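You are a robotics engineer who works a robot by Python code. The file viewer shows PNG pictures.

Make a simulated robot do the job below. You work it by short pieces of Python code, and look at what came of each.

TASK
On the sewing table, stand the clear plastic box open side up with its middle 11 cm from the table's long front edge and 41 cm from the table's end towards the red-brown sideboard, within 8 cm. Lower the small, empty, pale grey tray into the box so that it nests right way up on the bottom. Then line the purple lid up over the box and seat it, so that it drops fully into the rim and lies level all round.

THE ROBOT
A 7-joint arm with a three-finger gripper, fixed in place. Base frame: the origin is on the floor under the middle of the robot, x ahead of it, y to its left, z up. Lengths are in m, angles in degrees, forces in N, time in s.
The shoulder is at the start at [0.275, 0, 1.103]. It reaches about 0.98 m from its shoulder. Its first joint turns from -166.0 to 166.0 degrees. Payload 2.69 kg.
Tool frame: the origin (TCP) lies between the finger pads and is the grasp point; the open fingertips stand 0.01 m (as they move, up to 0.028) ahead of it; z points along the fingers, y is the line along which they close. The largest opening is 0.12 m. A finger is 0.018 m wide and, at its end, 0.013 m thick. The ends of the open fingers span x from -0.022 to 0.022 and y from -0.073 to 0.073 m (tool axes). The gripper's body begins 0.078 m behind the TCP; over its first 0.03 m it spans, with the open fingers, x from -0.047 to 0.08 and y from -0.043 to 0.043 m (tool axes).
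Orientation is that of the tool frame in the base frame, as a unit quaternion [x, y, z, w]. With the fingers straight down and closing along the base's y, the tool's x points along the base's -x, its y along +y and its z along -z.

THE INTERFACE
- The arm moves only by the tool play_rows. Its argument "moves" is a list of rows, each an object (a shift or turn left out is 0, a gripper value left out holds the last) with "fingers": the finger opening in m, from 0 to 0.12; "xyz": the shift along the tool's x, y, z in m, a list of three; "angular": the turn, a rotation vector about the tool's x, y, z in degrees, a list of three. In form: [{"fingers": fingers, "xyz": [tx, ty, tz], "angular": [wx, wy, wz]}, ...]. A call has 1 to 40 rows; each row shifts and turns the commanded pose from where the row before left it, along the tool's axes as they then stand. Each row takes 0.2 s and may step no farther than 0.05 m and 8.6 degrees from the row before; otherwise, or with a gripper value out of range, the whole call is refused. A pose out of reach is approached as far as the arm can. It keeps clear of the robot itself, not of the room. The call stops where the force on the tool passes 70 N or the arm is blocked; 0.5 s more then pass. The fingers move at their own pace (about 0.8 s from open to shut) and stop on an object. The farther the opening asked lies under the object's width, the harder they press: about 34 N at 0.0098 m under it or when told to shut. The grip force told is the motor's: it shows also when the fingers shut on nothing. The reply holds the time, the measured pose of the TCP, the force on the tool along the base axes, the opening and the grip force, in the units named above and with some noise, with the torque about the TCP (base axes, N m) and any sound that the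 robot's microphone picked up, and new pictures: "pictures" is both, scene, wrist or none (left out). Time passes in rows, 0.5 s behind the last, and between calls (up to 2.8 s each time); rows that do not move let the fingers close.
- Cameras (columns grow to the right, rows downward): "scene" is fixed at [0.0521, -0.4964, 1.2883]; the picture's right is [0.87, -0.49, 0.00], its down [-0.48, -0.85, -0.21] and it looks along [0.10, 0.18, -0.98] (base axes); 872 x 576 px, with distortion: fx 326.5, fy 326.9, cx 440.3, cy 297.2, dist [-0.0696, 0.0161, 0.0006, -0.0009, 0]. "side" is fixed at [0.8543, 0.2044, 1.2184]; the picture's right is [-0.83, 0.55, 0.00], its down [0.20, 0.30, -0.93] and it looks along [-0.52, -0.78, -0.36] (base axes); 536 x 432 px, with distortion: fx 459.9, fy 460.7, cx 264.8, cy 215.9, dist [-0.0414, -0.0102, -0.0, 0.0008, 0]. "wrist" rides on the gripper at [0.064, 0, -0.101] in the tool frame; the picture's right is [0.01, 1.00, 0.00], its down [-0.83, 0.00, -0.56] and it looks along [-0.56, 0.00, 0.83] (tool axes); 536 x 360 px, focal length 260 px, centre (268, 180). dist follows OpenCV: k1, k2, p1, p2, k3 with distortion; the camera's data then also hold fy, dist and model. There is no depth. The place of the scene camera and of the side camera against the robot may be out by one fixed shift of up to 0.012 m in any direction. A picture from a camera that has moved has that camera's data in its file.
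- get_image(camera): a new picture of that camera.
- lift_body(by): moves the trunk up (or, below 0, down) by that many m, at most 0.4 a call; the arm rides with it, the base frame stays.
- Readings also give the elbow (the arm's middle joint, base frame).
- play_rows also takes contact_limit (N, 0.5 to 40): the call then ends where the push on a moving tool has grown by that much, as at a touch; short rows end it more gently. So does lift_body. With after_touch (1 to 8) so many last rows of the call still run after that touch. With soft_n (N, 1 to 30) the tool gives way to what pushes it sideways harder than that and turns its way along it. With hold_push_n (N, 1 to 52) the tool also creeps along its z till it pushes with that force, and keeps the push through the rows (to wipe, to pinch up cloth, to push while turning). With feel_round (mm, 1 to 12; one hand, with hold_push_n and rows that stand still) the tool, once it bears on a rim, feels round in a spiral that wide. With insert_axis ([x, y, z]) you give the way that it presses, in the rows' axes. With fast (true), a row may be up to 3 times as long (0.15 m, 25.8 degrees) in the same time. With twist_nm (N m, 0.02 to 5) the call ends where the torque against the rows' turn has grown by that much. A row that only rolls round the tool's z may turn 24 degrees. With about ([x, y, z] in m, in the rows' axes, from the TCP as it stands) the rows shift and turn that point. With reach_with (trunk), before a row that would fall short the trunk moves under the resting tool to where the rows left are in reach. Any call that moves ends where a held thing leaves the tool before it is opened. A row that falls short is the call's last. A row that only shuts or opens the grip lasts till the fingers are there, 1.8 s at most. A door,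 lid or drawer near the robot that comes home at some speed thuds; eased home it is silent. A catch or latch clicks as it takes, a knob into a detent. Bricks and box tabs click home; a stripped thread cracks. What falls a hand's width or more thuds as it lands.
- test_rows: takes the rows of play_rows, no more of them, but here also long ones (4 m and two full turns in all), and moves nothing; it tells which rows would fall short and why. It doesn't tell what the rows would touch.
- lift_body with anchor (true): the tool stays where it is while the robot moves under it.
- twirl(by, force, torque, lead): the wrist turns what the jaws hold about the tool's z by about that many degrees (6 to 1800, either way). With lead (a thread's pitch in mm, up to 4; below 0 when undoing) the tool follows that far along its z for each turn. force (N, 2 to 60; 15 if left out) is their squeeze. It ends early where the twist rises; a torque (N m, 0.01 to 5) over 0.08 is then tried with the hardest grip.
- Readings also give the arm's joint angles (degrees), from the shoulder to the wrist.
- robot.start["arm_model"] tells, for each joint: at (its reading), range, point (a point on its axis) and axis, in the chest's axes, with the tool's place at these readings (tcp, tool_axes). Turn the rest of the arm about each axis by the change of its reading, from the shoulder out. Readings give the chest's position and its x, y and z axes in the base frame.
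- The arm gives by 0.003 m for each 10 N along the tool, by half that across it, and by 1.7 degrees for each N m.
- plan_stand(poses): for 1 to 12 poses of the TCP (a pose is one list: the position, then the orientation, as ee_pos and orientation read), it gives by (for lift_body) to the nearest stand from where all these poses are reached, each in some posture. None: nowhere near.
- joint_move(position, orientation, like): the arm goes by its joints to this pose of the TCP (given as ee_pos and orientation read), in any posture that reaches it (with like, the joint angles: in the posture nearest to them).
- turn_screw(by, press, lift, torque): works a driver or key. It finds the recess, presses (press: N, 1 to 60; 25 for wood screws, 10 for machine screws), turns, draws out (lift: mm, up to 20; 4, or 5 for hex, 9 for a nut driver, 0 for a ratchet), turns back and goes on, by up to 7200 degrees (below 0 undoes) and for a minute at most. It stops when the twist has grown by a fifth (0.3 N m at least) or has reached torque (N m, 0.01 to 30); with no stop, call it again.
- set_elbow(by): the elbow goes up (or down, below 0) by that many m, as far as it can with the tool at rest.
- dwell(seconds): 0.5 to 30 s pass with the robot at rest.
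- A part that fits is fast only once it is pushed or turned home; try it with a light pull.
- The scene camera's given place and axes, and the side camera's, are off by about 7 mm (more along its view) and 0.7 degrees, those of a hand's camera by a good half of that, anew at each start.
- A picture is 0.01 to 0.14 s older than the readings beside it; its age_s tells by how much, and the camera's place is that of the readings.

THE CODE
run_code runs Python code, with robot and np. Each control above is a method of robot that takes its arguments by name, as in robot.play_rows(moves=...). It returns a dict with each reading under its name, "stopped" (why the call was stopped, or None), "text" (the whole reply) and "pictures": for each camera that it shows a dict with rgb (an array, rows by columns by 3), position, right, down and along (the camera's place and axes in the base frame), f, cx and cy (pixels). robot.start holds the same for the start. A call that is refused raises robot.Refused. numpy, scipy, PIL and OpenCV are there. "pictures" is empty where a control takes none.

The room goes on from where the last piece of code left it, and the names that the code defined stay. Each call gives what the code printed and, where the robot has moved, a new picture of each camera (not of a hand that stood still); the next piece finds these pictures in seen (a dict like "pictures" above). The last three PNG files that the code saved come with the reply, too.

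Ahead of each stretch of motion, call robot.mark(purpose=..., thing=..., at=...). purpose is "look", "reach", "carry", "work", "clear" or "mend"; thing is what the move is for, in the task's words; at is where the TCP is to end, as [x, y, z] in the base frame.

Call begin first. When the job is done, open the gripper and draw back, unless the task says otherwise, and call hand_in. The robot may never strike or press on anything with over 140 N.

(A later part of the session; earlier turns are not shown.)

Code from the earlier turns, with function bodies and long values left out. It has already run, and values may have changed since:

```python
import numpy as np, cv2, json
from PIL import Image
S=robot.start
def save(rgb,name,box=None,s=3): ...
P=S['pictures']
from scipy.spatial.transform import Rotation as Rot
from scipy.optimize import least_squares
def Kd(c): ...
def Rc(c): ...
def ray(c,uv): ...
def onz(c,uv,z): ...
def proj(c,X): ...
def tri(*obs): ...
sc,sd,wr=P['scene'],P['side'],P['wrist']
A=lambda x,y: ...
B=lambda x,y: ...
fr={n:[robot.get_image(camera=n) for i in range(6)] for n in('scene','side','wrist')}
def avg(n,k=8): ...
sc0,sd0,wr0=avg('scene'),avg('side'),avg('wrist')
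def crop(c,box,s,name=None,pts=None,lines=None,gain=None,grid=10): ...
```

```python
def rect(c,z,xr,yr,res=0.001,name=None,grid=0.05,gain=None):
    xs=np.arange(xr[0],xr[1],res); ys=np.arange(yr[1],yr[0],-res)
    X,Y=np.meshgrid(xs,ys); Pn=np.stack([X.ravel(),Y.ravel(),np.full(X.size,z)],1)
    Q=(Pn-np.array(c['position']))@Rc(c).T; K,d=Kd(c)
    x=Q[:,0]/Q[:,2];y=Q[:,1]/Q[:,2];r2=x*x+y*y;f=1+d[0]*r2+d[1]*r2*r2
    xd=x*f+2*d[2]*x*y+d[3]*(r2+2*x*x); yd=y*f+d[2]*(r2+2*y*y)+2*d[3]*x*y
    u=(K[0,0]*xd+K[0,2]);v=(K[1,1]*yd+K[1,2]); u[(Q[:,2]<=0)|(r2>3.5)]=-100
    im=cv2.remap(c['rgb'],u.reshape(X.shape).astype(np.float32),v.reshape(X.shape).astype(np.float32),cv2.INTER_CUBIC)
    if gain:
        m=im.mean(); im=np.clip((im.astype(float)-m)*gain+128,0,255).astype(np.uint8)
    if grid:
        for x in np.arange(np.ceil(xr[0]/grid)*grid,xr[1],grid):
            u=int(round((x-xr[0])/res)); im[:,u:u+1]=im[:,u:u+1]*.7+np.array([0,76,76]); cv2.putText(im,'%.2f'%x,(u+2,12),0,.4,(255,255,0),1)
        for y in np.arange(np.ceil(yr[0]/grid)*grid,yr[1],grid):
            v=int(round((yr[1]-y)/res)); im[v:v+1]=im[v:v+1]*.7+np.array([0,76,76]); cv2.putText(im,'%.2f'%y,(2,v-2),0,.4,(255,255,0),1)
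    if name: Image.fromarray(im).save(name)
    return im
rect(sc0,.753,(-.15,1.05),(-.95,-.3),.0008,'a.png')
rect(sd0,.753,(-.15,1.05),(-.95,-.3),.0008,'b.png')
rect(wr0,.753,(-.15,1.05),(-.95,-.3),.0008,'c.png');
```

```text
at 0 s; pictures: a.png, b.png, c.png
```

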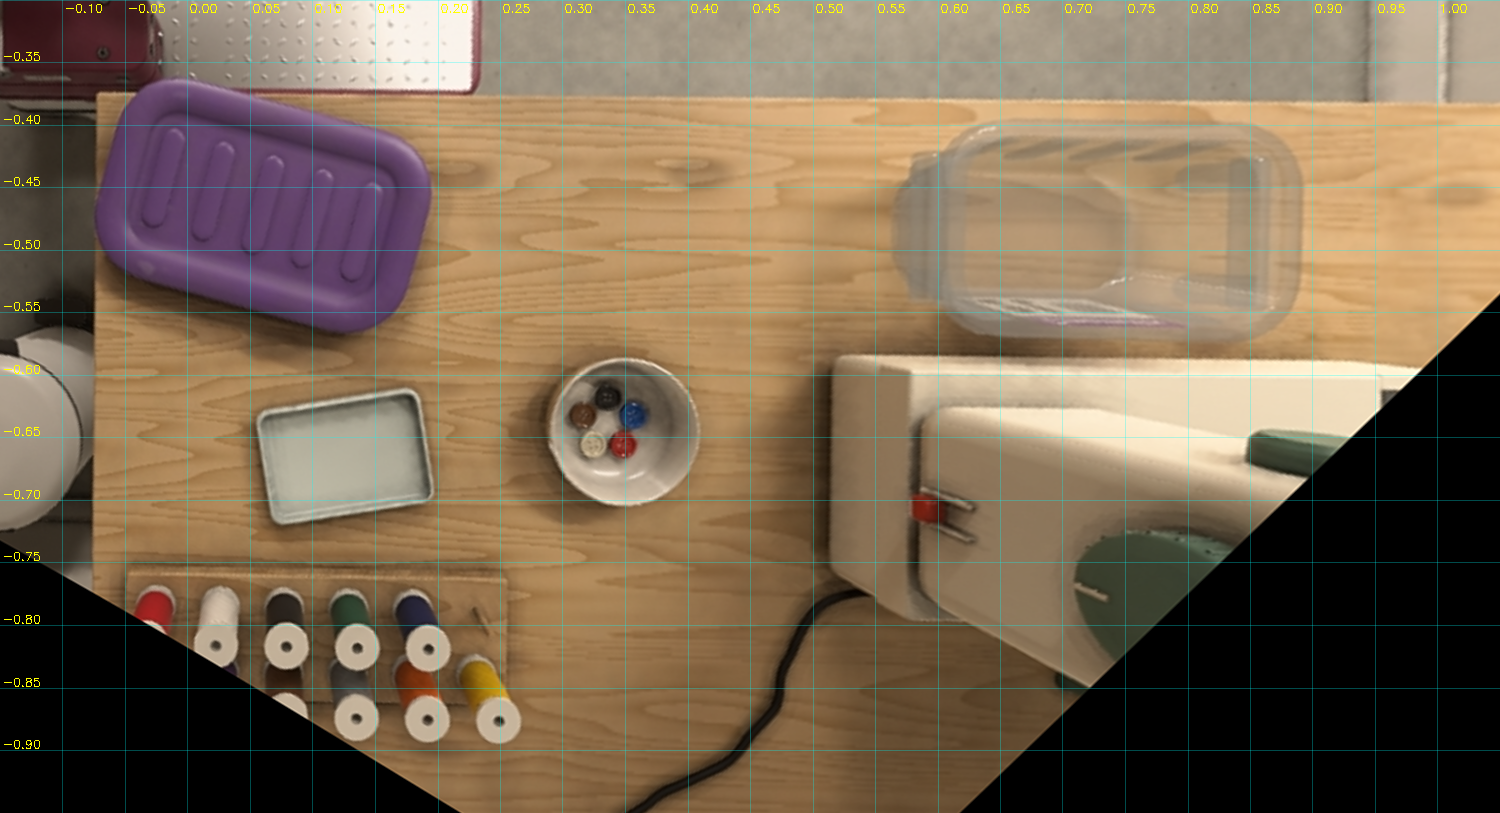

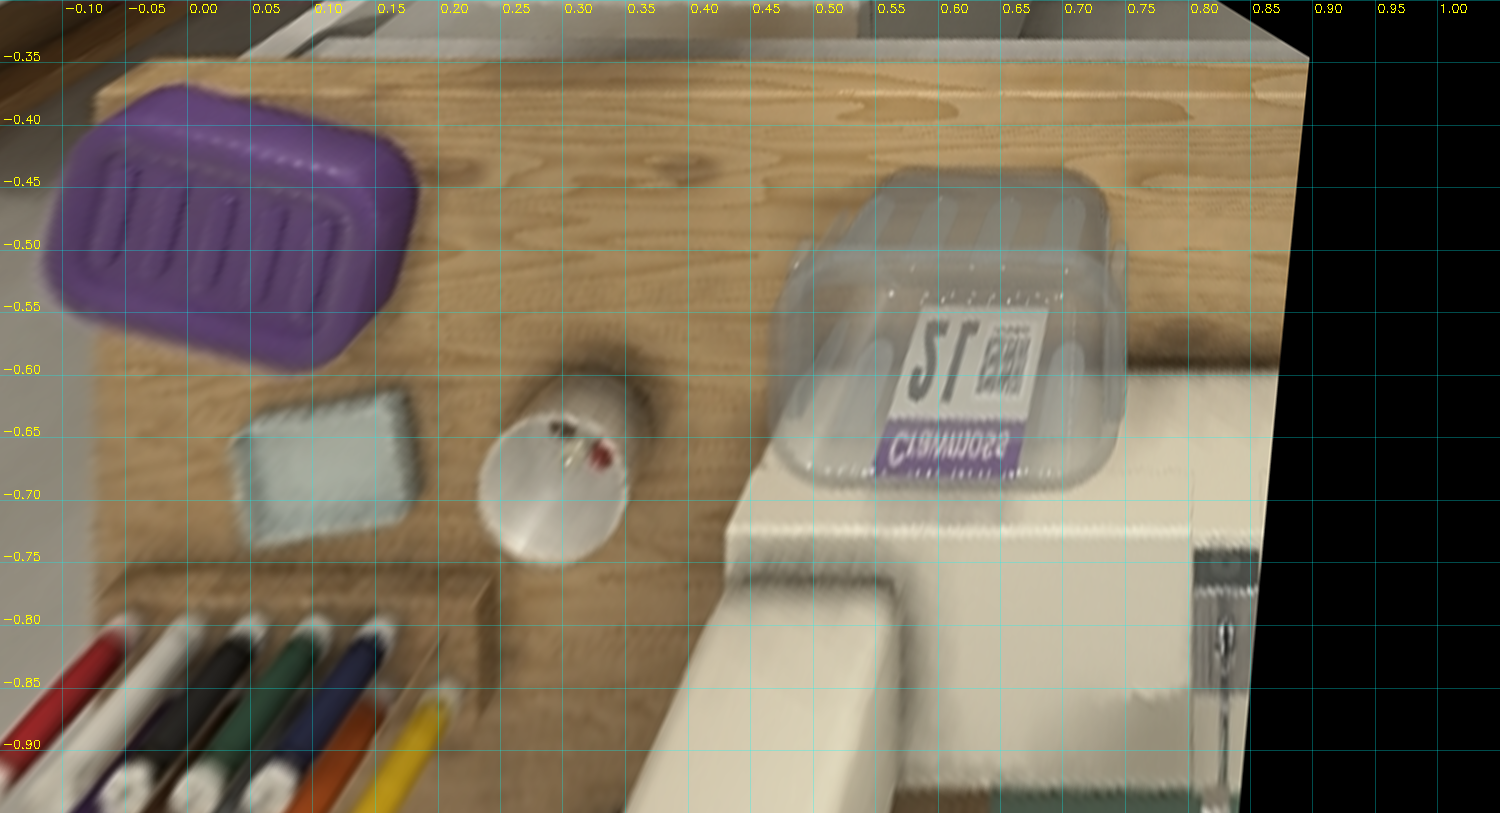

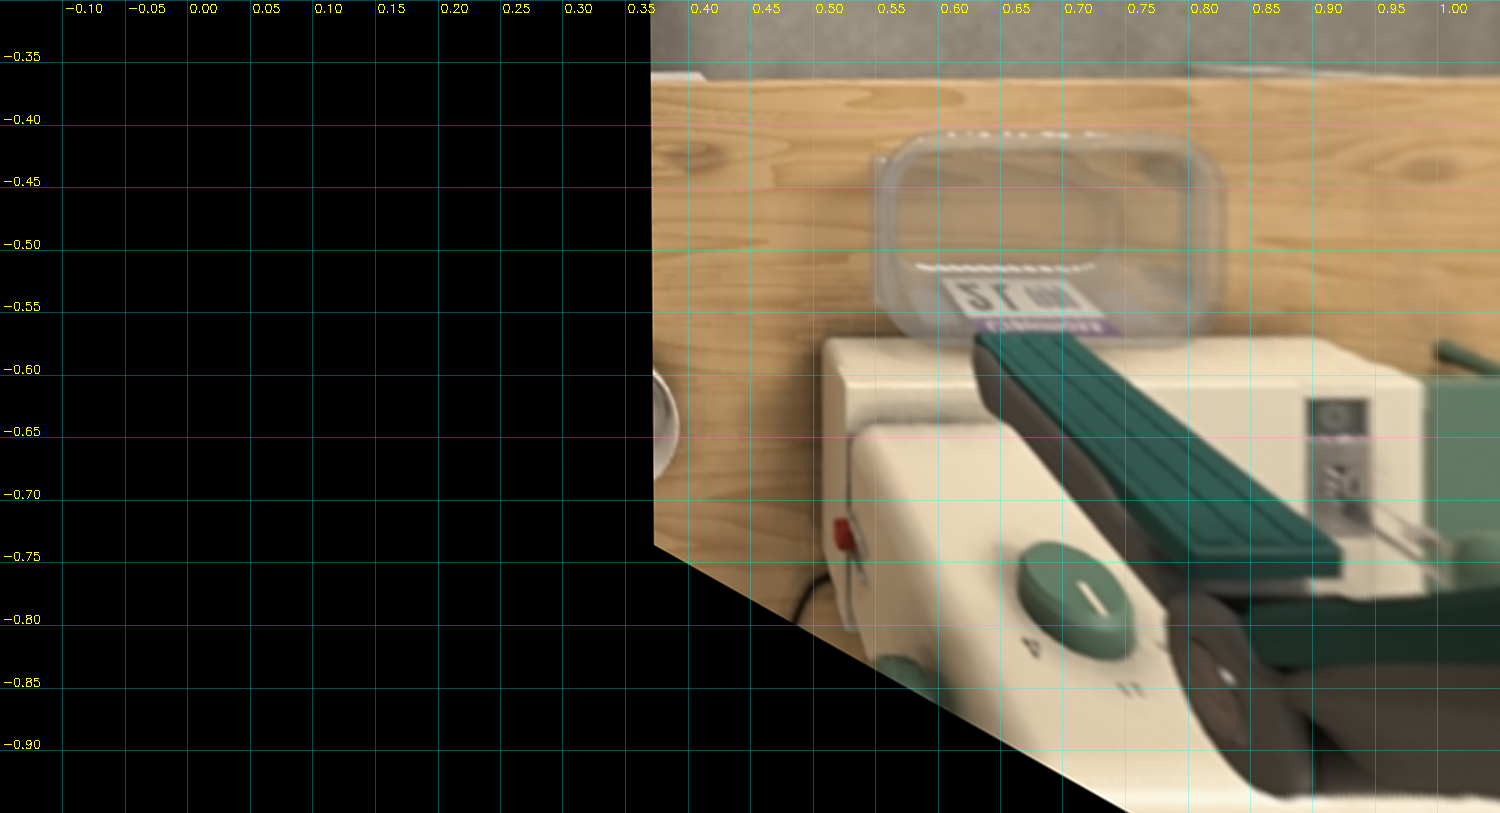

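```python
def gray(im):
    g=cv2.cvtColor(im,cv2.COLOR_RGB2GRAY).astype(np.float32)
    g=np.log(g+10); return cv2.GaussianBlur(g,(0,0),1.5)-cv2.GaussianBlur(g,(0,0),10)
def match(c1,c2,xy,z=.753,h=.035,srch=.025,res=.001):
    x,y=xy
    a=gray(rect(c1,z,(x-h-.02,x+h+.02),(y-h-.02,y+h+.02),res,grid=0))[20:-20,20:-20]
    b=gray(rect(c2,z,(x-h-srch-.02,x+h+srch+.02),(y-h-srch-.02,y+h+srch+.02),res,grid=0))[20:-20,20:-20]
    r=cv2.matchTemplate(b,a,cv2.TM_CCOEFF_NORMED); _,m,_,(u,v)=cv2.minMaxLoc(r)
    du=dv=0
    if 0<u<r.shape[1]-1: du=.5*(r[v,u-1]-r[v,u+1])/(r[v,u-1]-2*r[v,u]+r[v,u+1])
    if 0<v<r.shape[0]-1: dv=.5*(r[v-1,u]-r[v+1,u])/(r[v-1,u]-2*r[v,u]+r[v+1,u])
    dx=(u+du)*res-srch; dy=-((v+dv)*res-srch)
    return m,dx,dy
for xy in [(.23,-.43),(.3,-.42),(.3,-.47),(.4,-.43),(.42,-.5),(.45,-.42),(.25,-.52),(.35,-.52),(.22,-.6),(0,-.66),(.3,-.8),(.55,-.41)]:
    print('sc-sd',xy,np.round(match(sc0,sd0,xy,h=.025),4))
for xy in [(.42,-.43),(.43,-.5),(.47,-.43),(.45,-.55),(.5,-.42),(.45,-.62),(.93,-.43),(.93,-.5),(1.02,-.45)]:
    print('sc-wr',xy,np.round(match(sc0,wr0,xy,h=.025,srch=.035),4))
crop(wr0,(100,90,500,290),3.5,'a.png',gain=1.5,grid=20)
crop(sc0,(320,0,540,130),6,'b.png',gain=1.2);
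```

```text
sc-sd (0.23, -0.43) [ 0.9642 -0.0051  0.0017]
sc-sd (0.3, -0.42) [ 0.9506 -0.0065  0.0019]
sc-sd (0.3, -0.47) [ 0.9408 -0.007   0.0023]
sc-sd (0.4, -0.43) [ 0.9711 -0.0085  0.0027]
sc-sd (0.42, -0.5) [ 0.9584 -0.0086  0.0033]
sc-sd (0.45, -0.42) [ 0.9733 -0.0097  0.003 ]
sc-sd (0.25, -0.52) [ 0.8978 -0.0053  0.0022]
sc-sd (0.35, -0.52) [ 0.8983 -0.0072  0.0028]
sc-sd (0.22, -0.6) [ 0.9229 -0.0049  0.002 ]
sc-sd (0, -0.66) [ 0.8346 -0.0006  0.0002]
sc-sd (0.3, -0.8) [ 0.8647 -0.0017  0.0026]
sc-sd (0.55, -0.41) [ 0.8458 -0.0126  0.003 ]
sc-wr (0.42, -0.43) [ 0.969  -0.0014  0.0126]
sc-wr (0.43, -0.5) [ 0.981  -0.0019  0.0143]
sc-wr (0.47, -0.43) [ 0.9772 -0.0034  0.0131]
sc-wr (0.45, -0.55) [ 0.9696 -0.0004  0.0156]
sc-wr (0.5, -0.42) [ 0.9781 -0.0041  0.0134]
sc-wr (0.45, -0.62) [ 0.9491 -0.0004  0.0168]
sc-wr (0.93, -0.43) [ 0.9451 -0.0212  0.0182]
sc-wr (0.93, -0.5) [ 0.9442 -0.018   0.0203]
sc-wr (1.02, -0.45) [ 0.9809 -0.0235  0.0198]
at 0 s; pictures: a.png, b.png
```

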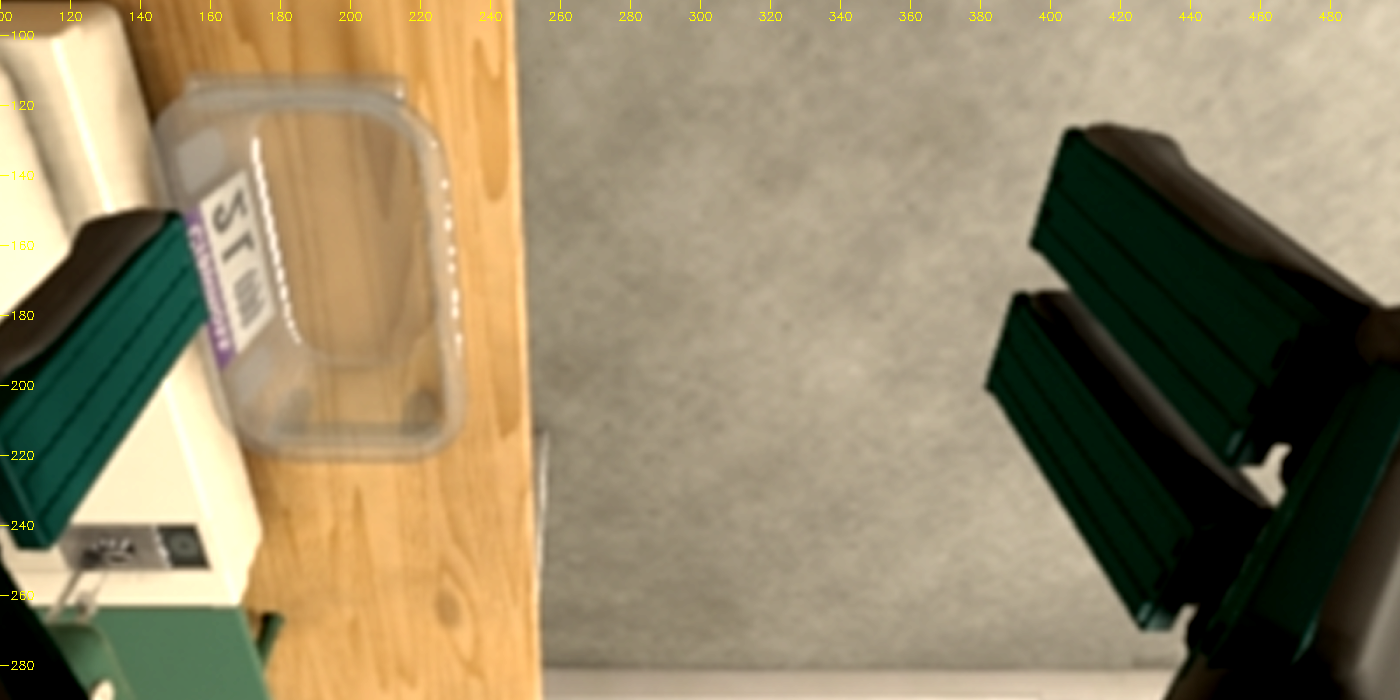

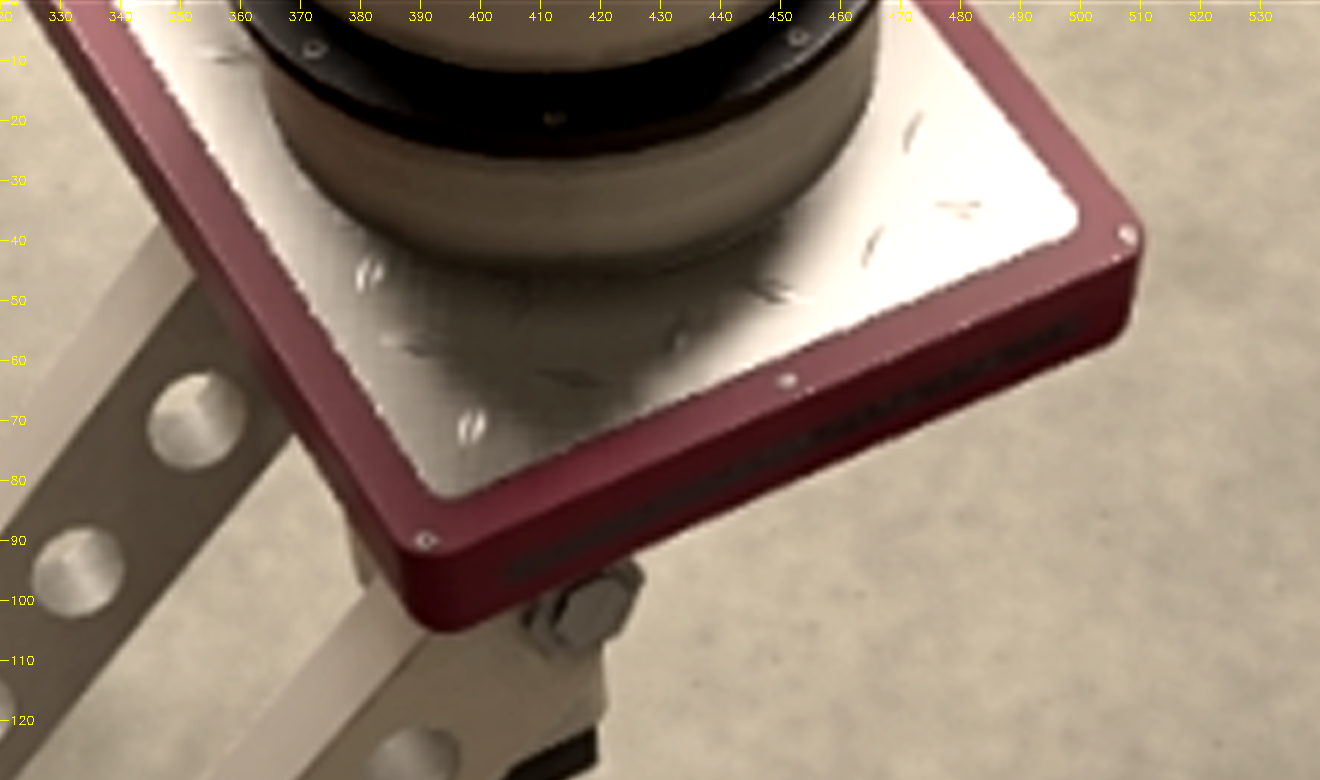

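```python
def corr(c,d):
    # d: 3 shift in camera axes, 3 rotation (rad) in camera axes
    R=Rc(c); c2=dict(c); c2['position']=np.array(c['position'])+R.T@d[:3]
    R2=(R.T@Rot.from_rotvec(d[3:6]).as_matrix()).T
    c2['right'],c2['down'],c2['along']=R2; return c2
PAIRS=[];KNOWN=[];FREE=[]
CAL={'scene':np.zeros(6),'side':np.zeros(6),'wrist':np.zeros(6)};ZT=.753
sc0['n']='scene';sd0['n']='side';wr0['n']='wrist'
def C(c): return corr(c,CAL[c['n']])
def addpairs(c1,c2,xys,h=.025,srch=.035,thr=.85,pr=False):
    k=0
    for xy in xys:
        a,b=C(c1),C(c2)
        m,dx,dy=match(a,b,xy,z=ZT,h=h,srch=srch)
        if pr: print(xy,np.round([m,dx,dy],4))
        if m>thr: PAIRS.append((c1,proj(a,[*xy,ZT])[0],c2,proj(b,[xy[0]+dx,xy[1]+dy,ZT])[0]));k+=1
    return k
print(addpairs(sc0,sd0,[(.23,-.43),(.3,-.42),(.3,-.47),(.4,-.43),(.42,-.5),(.45,-.42),(.25,-.52),(.35,-.52),(.22,-.6),(0,-.66),(.55,-.41),(.22,-.72),(.43,-.58),(.32,-.88),(-.02,-.61)],thr=.82,srch=.02,pr=True))
print(addpairs(sc0,wr0,[(.42,-.43),(.43,-.5),(.47,-.43),(.45,-.55),(.5,-.42),(.45,-.62),(.93,-.43),(.93,-.5),(1.02,-.45),(.44,-.7)]))
print(addpairs(sd0,wr0,[(.42,-.43),(.43,-.5),(.47,-.43),(.55,-.405),(.7,-.405)]))
def TR(r): return np.array(r['ee_pos'],float),Rot.from_quat(r['orientation']).as_matrix()
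p0,R0=TR(S)
for t,uv in [((.009,-.06,.01),(151.5,150.5)),((-.009,-.06,.01),(159.5,181)),((.022,.06,.01),(403.5,127)),((.004,.06,.01),(394.5,160)),((-.004,.06,.01),(390,174)),((-.022,.06,.01),(381.5,200.5))]:
    print(uv,proj(wr0,p0+R0@t)); KNOWN.append((wr0,p0+R0@t,np.array(uv),2.0))
for t,uv in [((-.009,-.06,.01),(270.3,101.2)),((.009,-.06,.01),(280.3,100.7)),((-.022,.06,.01),(314.7,112.8)),((.022,.072,.01),(345,110))]:
    print(uv,proj(sd0,p0+R0@t)); KNOWN.append((sd0,p0+R0@t,np.array(uv),1.0))
FREE+= [[(sc0,A(882,1147)),(sd0,B(744,578))],[(sc0,A(757,1113)),(sd0,B(820,581))],[(sc0,(338,338)),(sd0,(452.5,246.3))]]
ZK=[]
def BA():
    global ZT
    def un(x): return {'scene':x[:6],'side':x[6:12],'wrist':x[12:18]},x[18],x[19:22]
    def f(x):
        cal,z,sh=un(x); r=[]; cache={}
        def cc(c):
            if id(c) not in cache: cache[id(c)]=corr(c,cal[c['n']])
            return cache[id(c)]
        for c1,u1,c2,u2 in PAIRS:
            r+=list((onz(cc(c1),u1,z)-onz(cc(c2),u2,z))[:2]/.0007)
        for c,X,uv,s in KNOWN: r+=list((proj(cc(c),X)[0]-uv)/s)
        for ob in FREE:
            rs=[ray(cc(c),uv) for c,uv in ob]; Ms=[np.eye(3)-np.outer(v,v) for o,v in rs]
            X=np.linalg.solve(sum(Ms),sum(M@o for M,(o,v) in zip(Ms,rs)))
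            for M,(o,v) in zip(Ms,rs): r+=list(M@(X-o)/.001)
        for n,c in(('scene',sc0),('side',sd0)):
            r+=list((cal[n][:3]-Rc(c)@sh)/[.004,.004,.007])+list(cal[n][3:]/np.radians(.5))
        r+=list(sh/.005)+list(cal['wrist'][:3]/.003)+list(cal['wrist'][3:]/np.radians(.35))
        for zz,s in ZK: r.append((z-zz)/s)
        return np.array(r)
    x0=np.r_[CAL['scene'],CAL['side'],CAL['wrist'],ZT,0,0,0]
    s=least_squares(f,x0,loss='soft_l1',f_scale=2,x_scale=.01)
    cal,ZT,sh=un(s.x); CAL.update(cal)
    sig=np.sqrt(np.diag(np.linalg.inv(s.jac.T@s.jac)))
    for n in cal: print(n,cal[n][:3]*1000,np.degrees(cal[n][3:]))
    print('ZT',ZT,sig[18],'rms',np.sqrt(np.mean(s.fun**2)),len(s.fun))
BA()
```

```text
(0.23, -0.43) [ 0.9642 -0.0051  0.0017]
(0.3, -0.42) [ 0.9506 -0.0065  0.0019]
(0.3, -0.47) [ 0.9408 -0.007   0.0023]
(0.4, -0.43) [ 0.9711 -0.0085  0.0027]
(0.42, -0.5) [ 0.9584 -0.0086  0.0033]
(0.45, -0.42) [ 0.9733 -0.0097  0.003 ]
(0.25, -0.52) [ 0.8978 -0.0053  0.0022]
(0.35, -0.52) [ 0.8983 -0.0072  0.0028]
(0.22, -0.6) [ 0.9229 -0.0049  0.002 ]
(0, -0.66) [ 0.8346 -0.0006  0.0002]
(0.55, -0.41) [ 0.8458 -0.0126  0.003 ]
(0.22, -0.72) [ 0.4145 -0.0132  0.002 ]
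(0.43, -0.58) [ 0.9217 -0.0076  0.0039]
(0.32, -0.88) [ 0.6106 -0.002   0.0019]
(-0.02, -0.61) [ 0.7559 -0.0022 -0.0002]
12
10
3
(151.5, 150.5) [[142.6617 142.6532]]
(159.5, 181) [[151.8433 174.6481]]
(403.5, 127) [[403.1252 117.6344]]
(394.5, 160) [[392.1934 153.2604]]
(390, 174) [[387.8707 167.3478]]
(381.5, 200.5) [[379.1413 195.7962]]
(270.3, 101.2) [[270.8453 102.7031]]
(280.3, 100.7) [[280.4657 101.8454]]
(314.7, 112.8) [[314.4846 113.6432]]
(345, 110) [[345.7342 112.0456]]
scene [-0.9647 -8.8183  8.2742] [-0.5519 -0.3771 -0.5204]
side [-0.3228  1.8749 -3.8007] [-0.1201  0.0843 -0.2249]
wrist [-2.1344 -3.1416 -3.7638] [ 0.0117 -0.1635  0.0532]
ZT 0.7517988041483397 0.0027257646094528453 rms 0.5118364429556005 109
at 0 s; pictures: none, as the robot has not moved
```

```python
def rr(cx,cy,z,L,W,r,a,n=12):
    pts=[]
    for k,(sx,sy) in enumerate([(1,1),(-1,1),(-1,-1),(1,-1)]):
        for t in np.linspace(0,np.pi/2,n)+k*np.pi/2:
            pts.append([sx*(L/2-r)+r*np.cos(t),sy*(W/2-r)+r*np.sin(t)])
    pts.append(pts[0]); pts=np.array(pts); c,s=np.cos(np.radians(a)),np.sin(np.radians(a))
    return np.c_[pts@np.array([[c,s],[-s,c]])+[cx,cy],np.full(len(pts),z)]
def sdrr(p,cx,cy,L,W,r,a):
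    c,s=np.cos(np.radians(a)),np.sin(np.radians(a)); q=(np.atleast_2d(p)[:,:2]-[cx,cy])@np.array([[c,-s],[s,c]])
    q=np.abs(q)-[L/2-r,W/2-r]; return np.linalg.norm(np.maximum(q,0),axis=1)+np.minimum(q.max(1),0)-r
def fitrr(obs,x0,fix=()):
    # x: cx,cy,z,L,W,r,a
    x0=np.array(x0,float); fr=[i for i in range(7) if i not in fix]
    rs=[ray(C(c),uv) for c,L in obs for uv in L]; O=np.array([r[0] for r in rs]);V=np.array([r[1] for r in rs])
    def f(y):
        x=x0.copy();x[fr]=y
        return sdrr(O+V*((x[2]-O[:,2])/V[:,2])[:,None],x[0],x[1],*x[3:])
    s=least_squares(f,x0[fr],x_scale=np.array([.01]*6+[3])[fr]); x=x0.copy();x[fr]=s.x
    return x,np.sqrt(np.mean(s.fun**2))
def cv_(L,o,s): return [(o[0]+x/s,o[1]+y/s) for x,y in L]
rim_sc=cv_([(155,510),(200,425),(300,368),(500,263),(700,160),(860,106),(960,122),(1060,200),(1160,318),(1260,440),(1298,550),(1270,650),(1150,735),(950,850),(750,970),(600,1032)],(655,110),8)
rim_sd=cv_([(118,430),(160,372),(260,320),(450,270),(700,200),(900,150),(1040,130),(1150,160),(1230,235),(1300,310)],(55,240),8)
rim_wr=cv_([(120,200),(105,260),(130,370),(225,740),(280,890),(400,970),(550,973),(700,975),(800,920),(826,830),(815,600),(795,330),(770,220)],(130,100),8)
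box,e=fitrr([(sc0,rim_sc),(sd0,rim_sd),(wr0,rim_wr)],[.64,-.47,.825,.235,.146,.035,0]);print('box rim',box,e)
bot_sd=cv_([(400,838),(480,850),(600,835),(800,765),(1000,690),(1130,638),(1185,595)],(55,240),8)
lid_sc=cv_([(127,370),(150,295),(240,228),(400,180),(600,128),(790,88),(880,105),(950,185),(990,310),(1030,460),(1005,565),(900,635),(700,688),(500,742),(340,773),(240,735),(180,650),(150,520)],(330,270),5.5)
for z in(.755,.765,.775): print('lid',*fitrr([(sc0,lid_sc)],[.06,-.46,z,.25,.16,.04,-14],fix=(2,)))
lidb_sd=cv_([(470,400),(540,465),(620,525),(700,553),(790,561),(900,543),(1100,508),(1280,476),(1335,450)],(275,195),8)
print('lid bottom',*fitrr([(sc0,lid_sc),(sd0,lidb_sd)],[.06,-.46,.755,.25,.16,.04,-14]))
lidt_sd=cv_([(480,305),(540,275),(700,252),(850,231),(1010,211),(1120,228),(1220,280),(1320,340)],(275,195),8)
print('lid top',*fitrr([(sc0,lid_sc),(sd0,lidt_sd)],[.06,-.46,.775,.25,.16,.04,-14]))
tray_sc=cv_([(857,950),(875,915),(1000,805),(1150,675),(1185,659),(1220,678),(1300,775),(1375,870),(1388,900),(1372,935),(1230,1060),(1095,1185),(1058,1203),(1020,1182),(940,1080),(868,985)],(330,270),5.5)
tray_sd=cv_([(100,220),(200,180),(300,138),(340,131),(400,152),(500,188),(528,203)],(275,195),8)
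tray,e=fitrr([(sc0,tray_sc),(sd0,tray_sd)],[.12,-.66,.763,.128,.09,.01,9]);print('tray',tray,e)
for a,b in [((817,225),(742,432)),((682,258),(860,412)),((550,290),(972,392)),((412,323),(1095,372)),((282,356),(1205,358)),((872,487),(610,328)),((740,522),(725,310)),((602,557),(842,294)),((465,594),(955,278)),((328,628),(1062,262))]:
    print('rib',tri((C(sc0),cv_([a],(330,270),5.5)[0]),(C(sd0),cv_([b],(275,195),8)[0])))
print('corner',onz(C(sc0),(338,338),ZT),[onz(C(sc0),u,ZT) for u in [(655,168),(758.5,110),(417,500)]])
crop(C(sc0),(655,110,830,255),6,'a.png',lines=[(rr(*box),(0,255,0))])
crop(C(sd0),(55,240,235,360),7,'b.png',lines=[(rr(*box),(0,255,0)),(rr(box[0],box[1],ZT,.19,.105,.025,box[6]),(255,0,0))]);
```

```text
box rim [ 0.6444 -0.4719  0.8216  0.2367  0.1502  0.0418 -0.8722] 0.0018219586279134869
lid [  0.0596  -0.4581   0.755    0.2525   0.1635   0.0494 -14.5348] 0.0007247992155142061
lid [  0.0595  -0.4586   0.765    0.2477   0.1604   0.0484 -14.5348] 0.0007110471221465414
lid [  0.0594  -0.4592   0.775    0.2429   0.1573   0.0475 -14.5348] 0.0006972950287773892
lid bottom [  0.0592  -0.4578   0.7556   0.251    0.1642   0.0499 -14.2462] 0.0010263254153877884
lid top [  0.0595  -0.4591   0.7732   0.2429   0.158    0.0473 -14.3811] 0.0007792094509925827
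tray [ 0.125  -0.6534  0.7627  0.1291  0.0917  0.0112 10.2177] 0.001031766876135999
rib (array([ 0.1453, -0.4423,  0.7727]), [0.0018, 0.0018])
rib (array([ 0.1072, -0.4324,  0.7727]), [0.001, 0.001])
rib (array([ 0.0702, -0.4228,  0.7732]), [0.0004, 0.0004])
rib (array([ 0.031 , -0.4118,  0.7738]), [0.001, 0.001])
rib (array([-0.006 , -0.4019,  0.7727]), [0.0013, 0.0013])
rib (array([ 0.1232, -0.5156,  0.7717]), [0.0004, 0.0004])
rib (array([ 0.0858, -0.5056,  0.7724]), [0.0001, 0.0001])
rib (array([ 0.0471, -0.495 ,  0.7724]), [0.0006, 0.0006])
rib (array([ 0.0086, -0.485 ,  0.7723]), [0.0013, 0.0013])
rib (array([-0.0291, -0.4749,  0.7724]), [0.0013, 0.0013])
corner [-0.0724 -0.3701  0.7518] [array([ 0.5786, -0.3696,  0.7518]), array([ 0.8585, -0.3642,  0.7518]), array([-0.0744, -0.647 ,  0.7518])]
at 0 s; pictures: a.png, b.png
```

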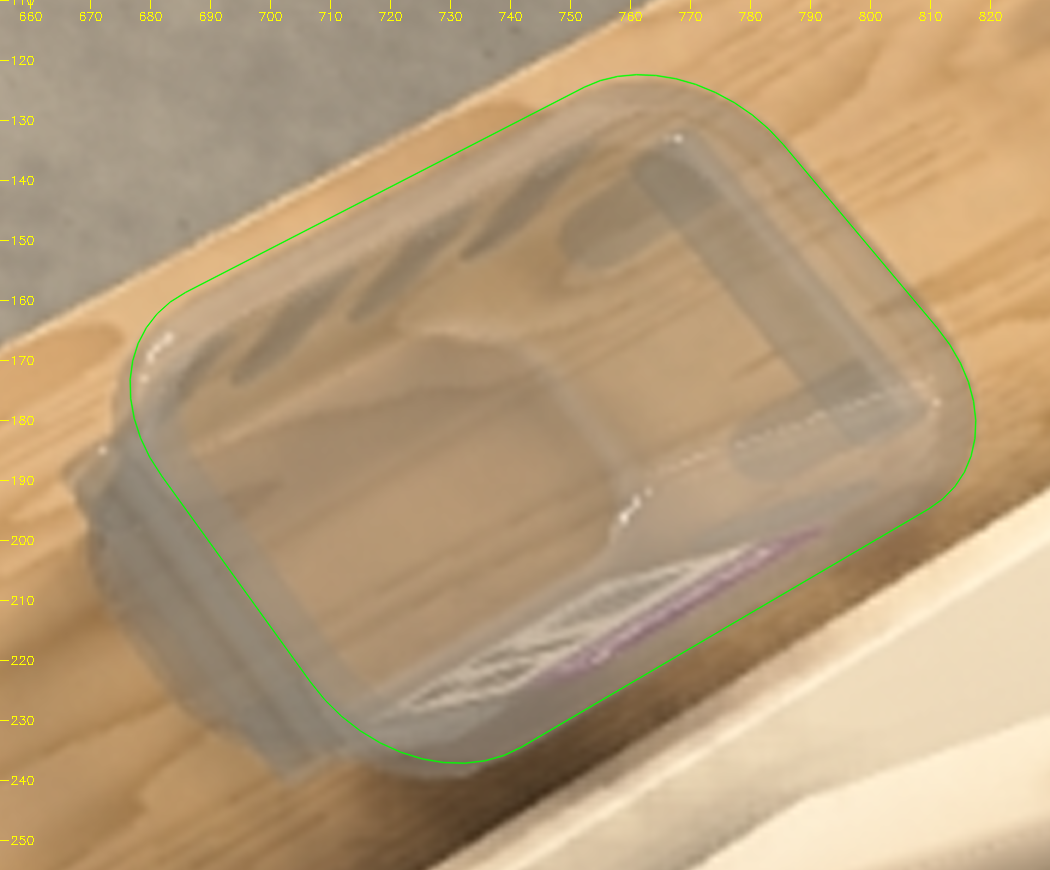

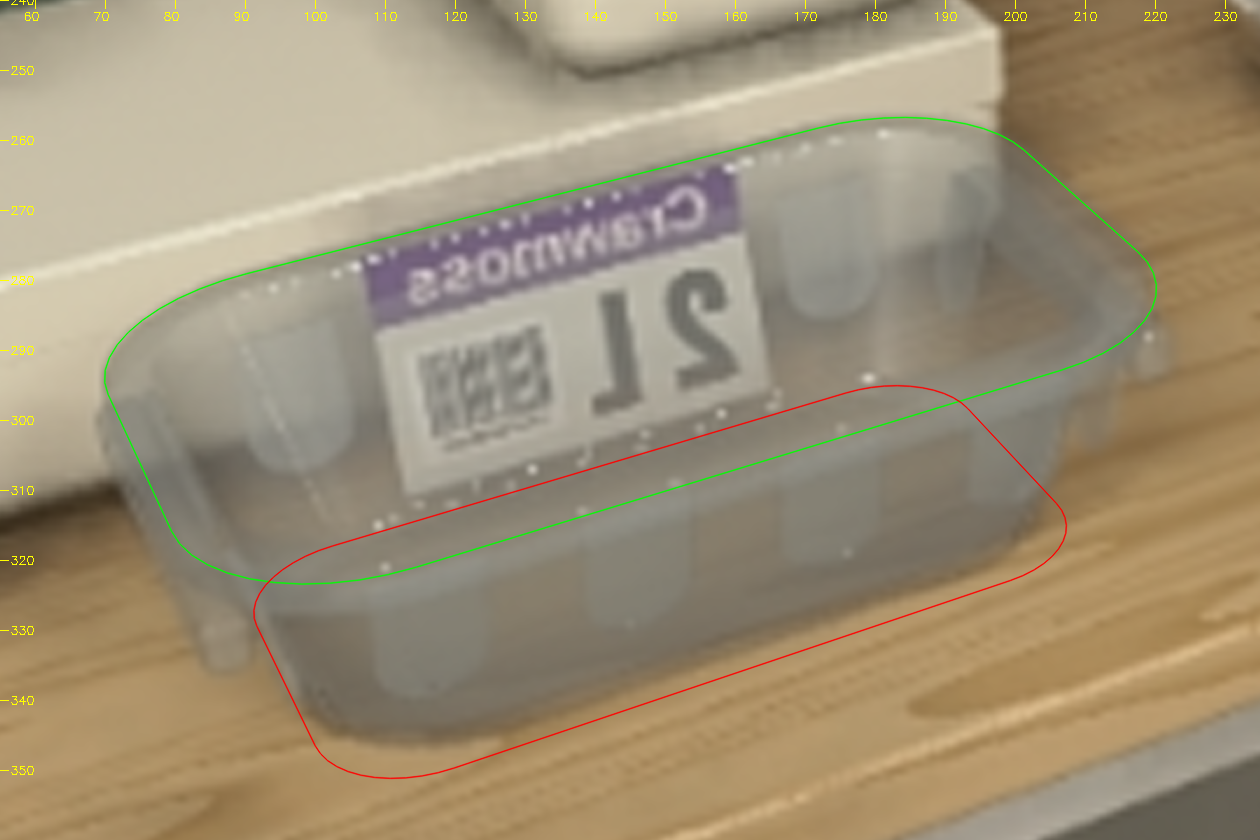

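```python
s_=lambda x,y:cv_([(x,y)],(55,240),8)[0]; w_=lambda x,y:cv_([(x,y)],(130,100),8)[0]; c_=lambda x,y:cv_([(x,y)],(655,110),8)[0]
print('label low -x',tri((C(sd0),s_(880,445)),(C(wr0),w_(320,310)),(C(sc0),c_(530,945))))
print('label low +x',tri((C(sd0),s_(466,566)),(C(wr0),w_(387,635))))
print('label mid -x',tri((C(sd0),s_(848,268)),(C(wr0),w_(215,385))))
print('label mid +x',tri((C(sd0),s_(430,378)),(C(wr0),w_(303,728))))
print('label top +x',tri((C(sd0),s_(414,305)),(C(wr0),w_(268,768)),(C(sc0),c_(1100,707))))
print('handle -x front',tri((C(sd0),s_(1318,400)),(C(wr0),w_(672,118)),(C(sc0),c_(115,625))))
botsc=cv_([(560,440),(660,452),(740,500),(790,560),(835,630),(820,720),(700,800),(560,890)],(655,110),8)
botwr=cv_([(345,250),(375,420),(405,590),(445,700),(520,755),(620,765)],(130,100),8)
print(fitrr([(sd0,bot_sd),(sc0,botsc),(wr0,botwr)],[box[0],box[1],ZT+.003,.18,.095,.025,-.5],fix=(0,1,2,6)))
# surroundings
print('bowl',tri((C(sc0),A(800,738)),(C(sd0),B(762,710))))
print('platform',tri((C(sc0),(508,39)),(C(sd0),B(1283,850))), tri((C(sc0),(451,63.5)),(C(sd0),B(1411,800))))
print('sideboard foot',onz(C(sc0),(264,417),0),onz(C(sc0),(168,170),0))
print('bin top at .45',onz(C(sc0),(370,525),.45))
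crop(sc0,(0,0,440,576),2.4,'a.png',grid=20);
```

```text
label low -x (array([ 0.5967, -0.5229,  0.7635]), [0.0031, 0.0028, 0.0054])
label low +x (array([ 0.6932, -0.5251,  0.7598]), [0.0, 0.0])
label mid -x (array([ 0.595 , -0.5347,  0.802 ]), [0.0001, 0.0001])
label mid +x (array([ 0.6932, -0.5344,  0.8035]), [0.0, 0.0])
label top +x (array([ 0.6935, -0.5389,  0.8191]), [0.0006, 0.001, 0.001])
handle -x front (array([ 0.5304, -0.422 ,  0.8006]), [0.0007, 0.001, 0.0009])
(array([ 0.6444, -0.4719,  0.7548,  0.1887,  0.0951,  0.0402, -0.5   ]), np.float64(0.0023760723900100164))
bowl (array([ 0.3307, -0.626 ,  0.7802]), [0.0001, 0.0001])
platform (array([ 0.367 , -0.1258,  0.9052]), [0.0009, 0.0009]) (array([ 0.271 , -0.1241,  0.9035]), [0.0011, 0.0011])
sideboard foot [-0.6399 -0.3392  0.    ] [-0.6343  0.8774  0.    ]
bin top at .45 [-0.2725 -0.7347  0.45  ]
at 0 s; pictures: a.png
```

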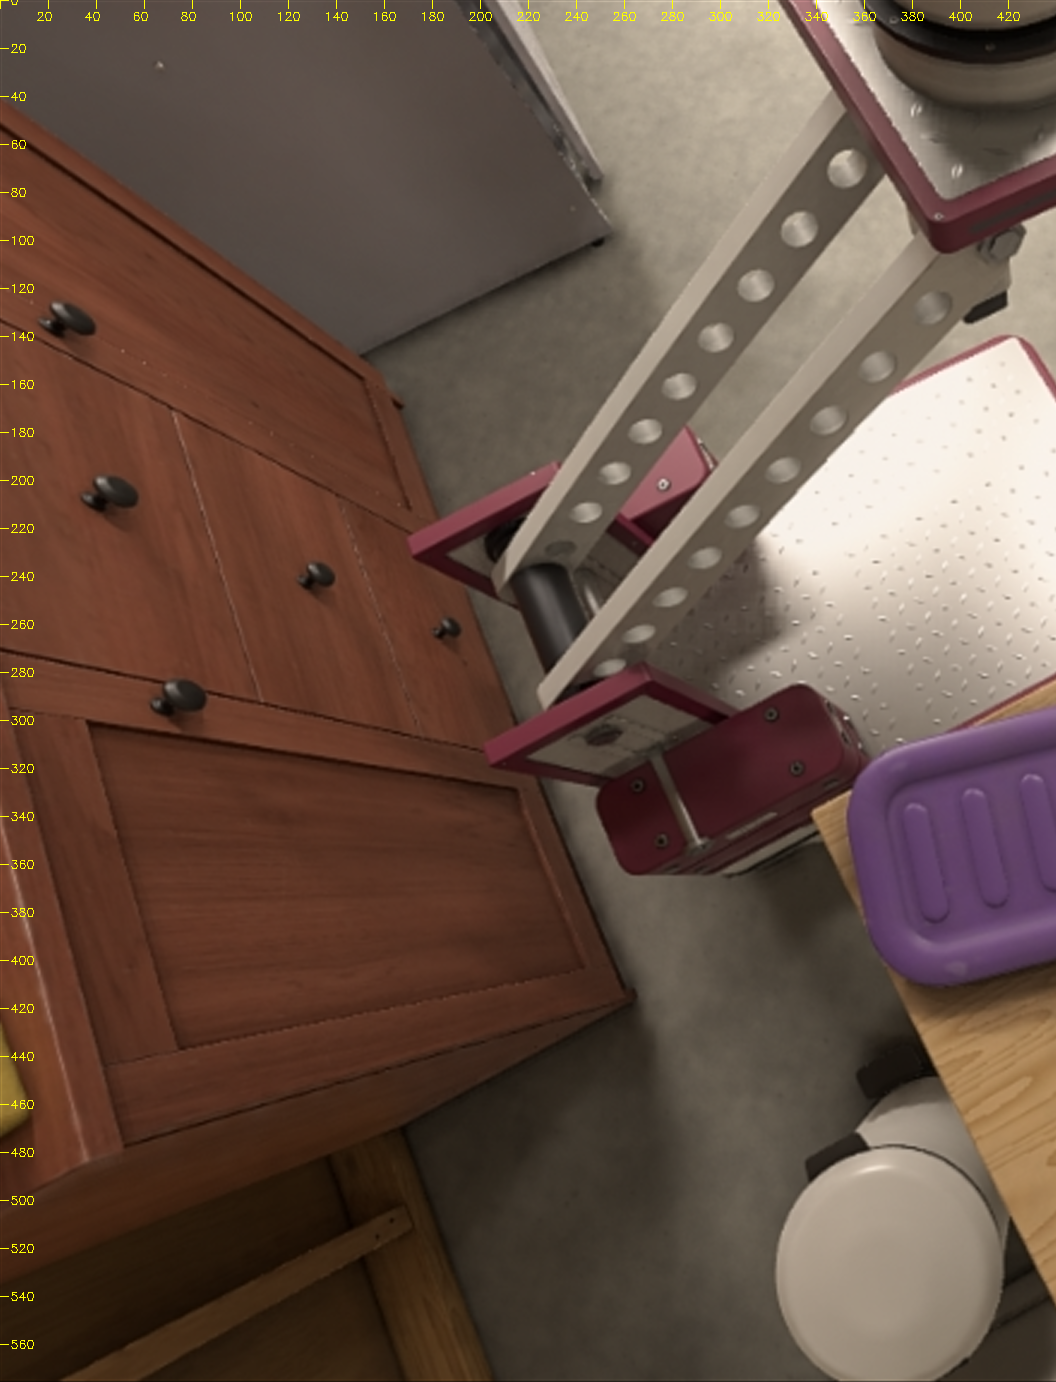

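```python
from scipy.spatial.transform import Slerp
from scipy.interpolate import CubicSpline
last=S
def Rz(a): return Rot.from_euler('z',a,degrees=True).as_matrix()
def Rx(a): return Rot.from_euler('x',a,degrees=True).as_matrix()
def Ry(a): return Rot.from_euler('y',a,degrees=True).as_matrix()
RD=np.diag([-1.,1,-1])
def torows(p,R,poses):
    rows=[]
    for q,Q,g in poses:
        r={'xyz':[float(v) for v in R.T@(np.array(q)-p)],'angular':[float(v) for v in np.degrees(Rot.from_matrix(R.T@Q).as_rotvec())]}
        if g is not None: r['fingers']=float(g)
        rows.append(r); p,R=np.array(q,float),Q
    return rows
def path(wps,p=None,R=None,v=.035,w=6.5,blend=.04,g0=None,ease=True):
    """wps: list of (pos,R,fingers); corners rounded; returns list of poses"""
    if p is None: p,R=TR(last)
    Ps=[np.array(p,float)]+[np.array(a[0],float) for a in wps]; Rs=[R]+[a[1] for a in wps]
    d=[max(np.linalg.norm(Ps[i+1]-Ps[i])/v,np.degrees(Rot.from_matrix(Rs[i].T@Rs[i+1]).magnitude())/w,1e-3) for i in range(len(wps))]
    T=np.r_[0,np.cumsum(d)]; sl=Slerp(T,Rot.from_matrix(np.array(Rs))); Ps=np.array(Ps)
    e=2 if ease else 0
    N=max(1,int(np.ceil(T[-1]+e*.67)))
    wt=np.minimum(1,np.minimum(np.arange(1,N+1),np.arange(N,0,-1))/(e+.6)) if ease else np.ones(N)
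    while T[-1]/wt.sum()>1.1:
        N+=1; wt=np.minimum(1,np.minimum(np.arange(1,N+1),np.arange(N,0,-1))/(e+.6))
    ts=np.minimum(np.cumsum(wt)/wt.sum()*T[-1],T[-1]); out=[]
    for t in ts:
        h=min(blend/v,t,T[-1]-t); tt=np.clip(np.linspace(t-h,t+h,9),0,T[-1])
        q=np.array([np.interp(tt,T,Ps[:,k]).mean() for k in range(3)])
        i=min(np.searchsorted(T,t-1e-9)-1,len(wps)-1)
        out.append((q,sl(tt).mean().as_matrix(),wps[max(i,0)][2]))
    return out
def show(r):
    print({k:r.get(k) for k in('stopped','ee_pos','orientation','ft_force','moment','finger_gap','gripper_force','joint angles','elbow')})
    ex=[l for l in r['text'].split('\n') if not l.startswith(('clock','ee_pos','orientation','ft_force','moment','finger_gap','gripper_force','joint angles','elbow','trunk','chest'))]
    print(ex)
def play(poses,**kw):
    global last
    p,R=TR(last); rows=torows(p,R,poses)
    last=robot.play_rows(moves=rows,**kw); show(last); return last
def test(poses):
    p,R=TR(last); r=robot.test_rows(moves=torows(p,R,poses)); print(r['text']); return r
def snap(n,k=6):
    c=avg(n,k); c['n']=n; c['tcp']=TR(last); return c
Rb=Rz(-.6)@Rx(-13)@RD; print(Rb)
gb=np.array([.645,-.4025,.816])
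pre=gb-Rb[:,2]*.075
pp=path([(gb-Rb[:,2]*.14,Rb,.05),(pre,Rb,.05)])
print(len(pp)); test(pp)
```

```text
[[-0.9999  0.0102 -0.0024]
 [ 0.0105  0.9743 -0.2249]
 [ 0.     -0.225  -0.9744]]
12
every row is in reach
at 0 s; pictures: scene, wrist, side
```

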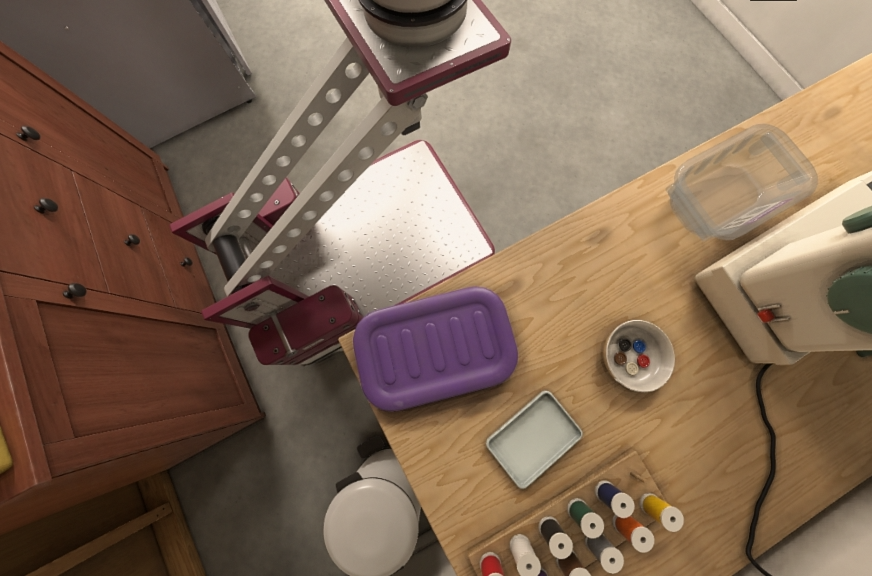

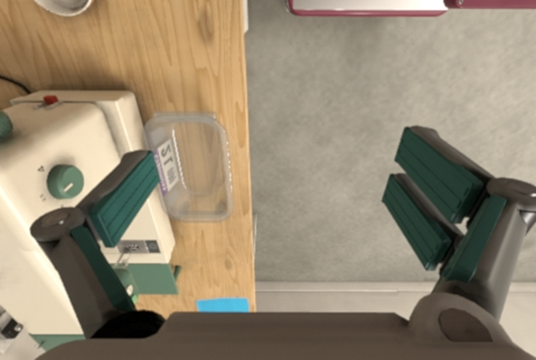

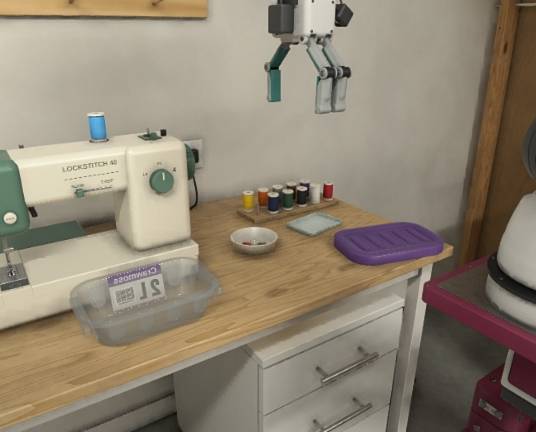

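```python
robot.mark(purpose='reach',thing='clear plastic box',at=gb.tolist())
play(pp)
sc1,sd1,wr1=snap('scene'),snap('side'),snap('wrist')
crop(C(wr1),(0,0,536,360),2.8,'a.png',lines=[(rr(*box),(0,255,0))],grid=20)
crop(C(sd1),(50,110,250,360),5,'b.png',lines=[(rr(*box),(0,255,0))]);
```

```text
{'stopped': None, 'ee_pos': [0.6448, -0.3864, 0.8906], 'orientation': [0.005, 0.994, -0.114, -0.001], 'ft_force': [0.2, -0.4, -0.9], 'moment': [0.0, 0.01, -0.02], 'finger_gap': 0.0503, 'gripper_force': 0.1, 'joint angles': [30.7, 38.8, -14.8, 108.1, -1.6, 25.5, -39.6], 'elbow': [0.5057, -0.1495, 1.383]}
["joints allow a turn about the tool's z of: [270.0, -180.0]"]
at 3 s; pictures: scene, wrist, side, a.png, b.png
```

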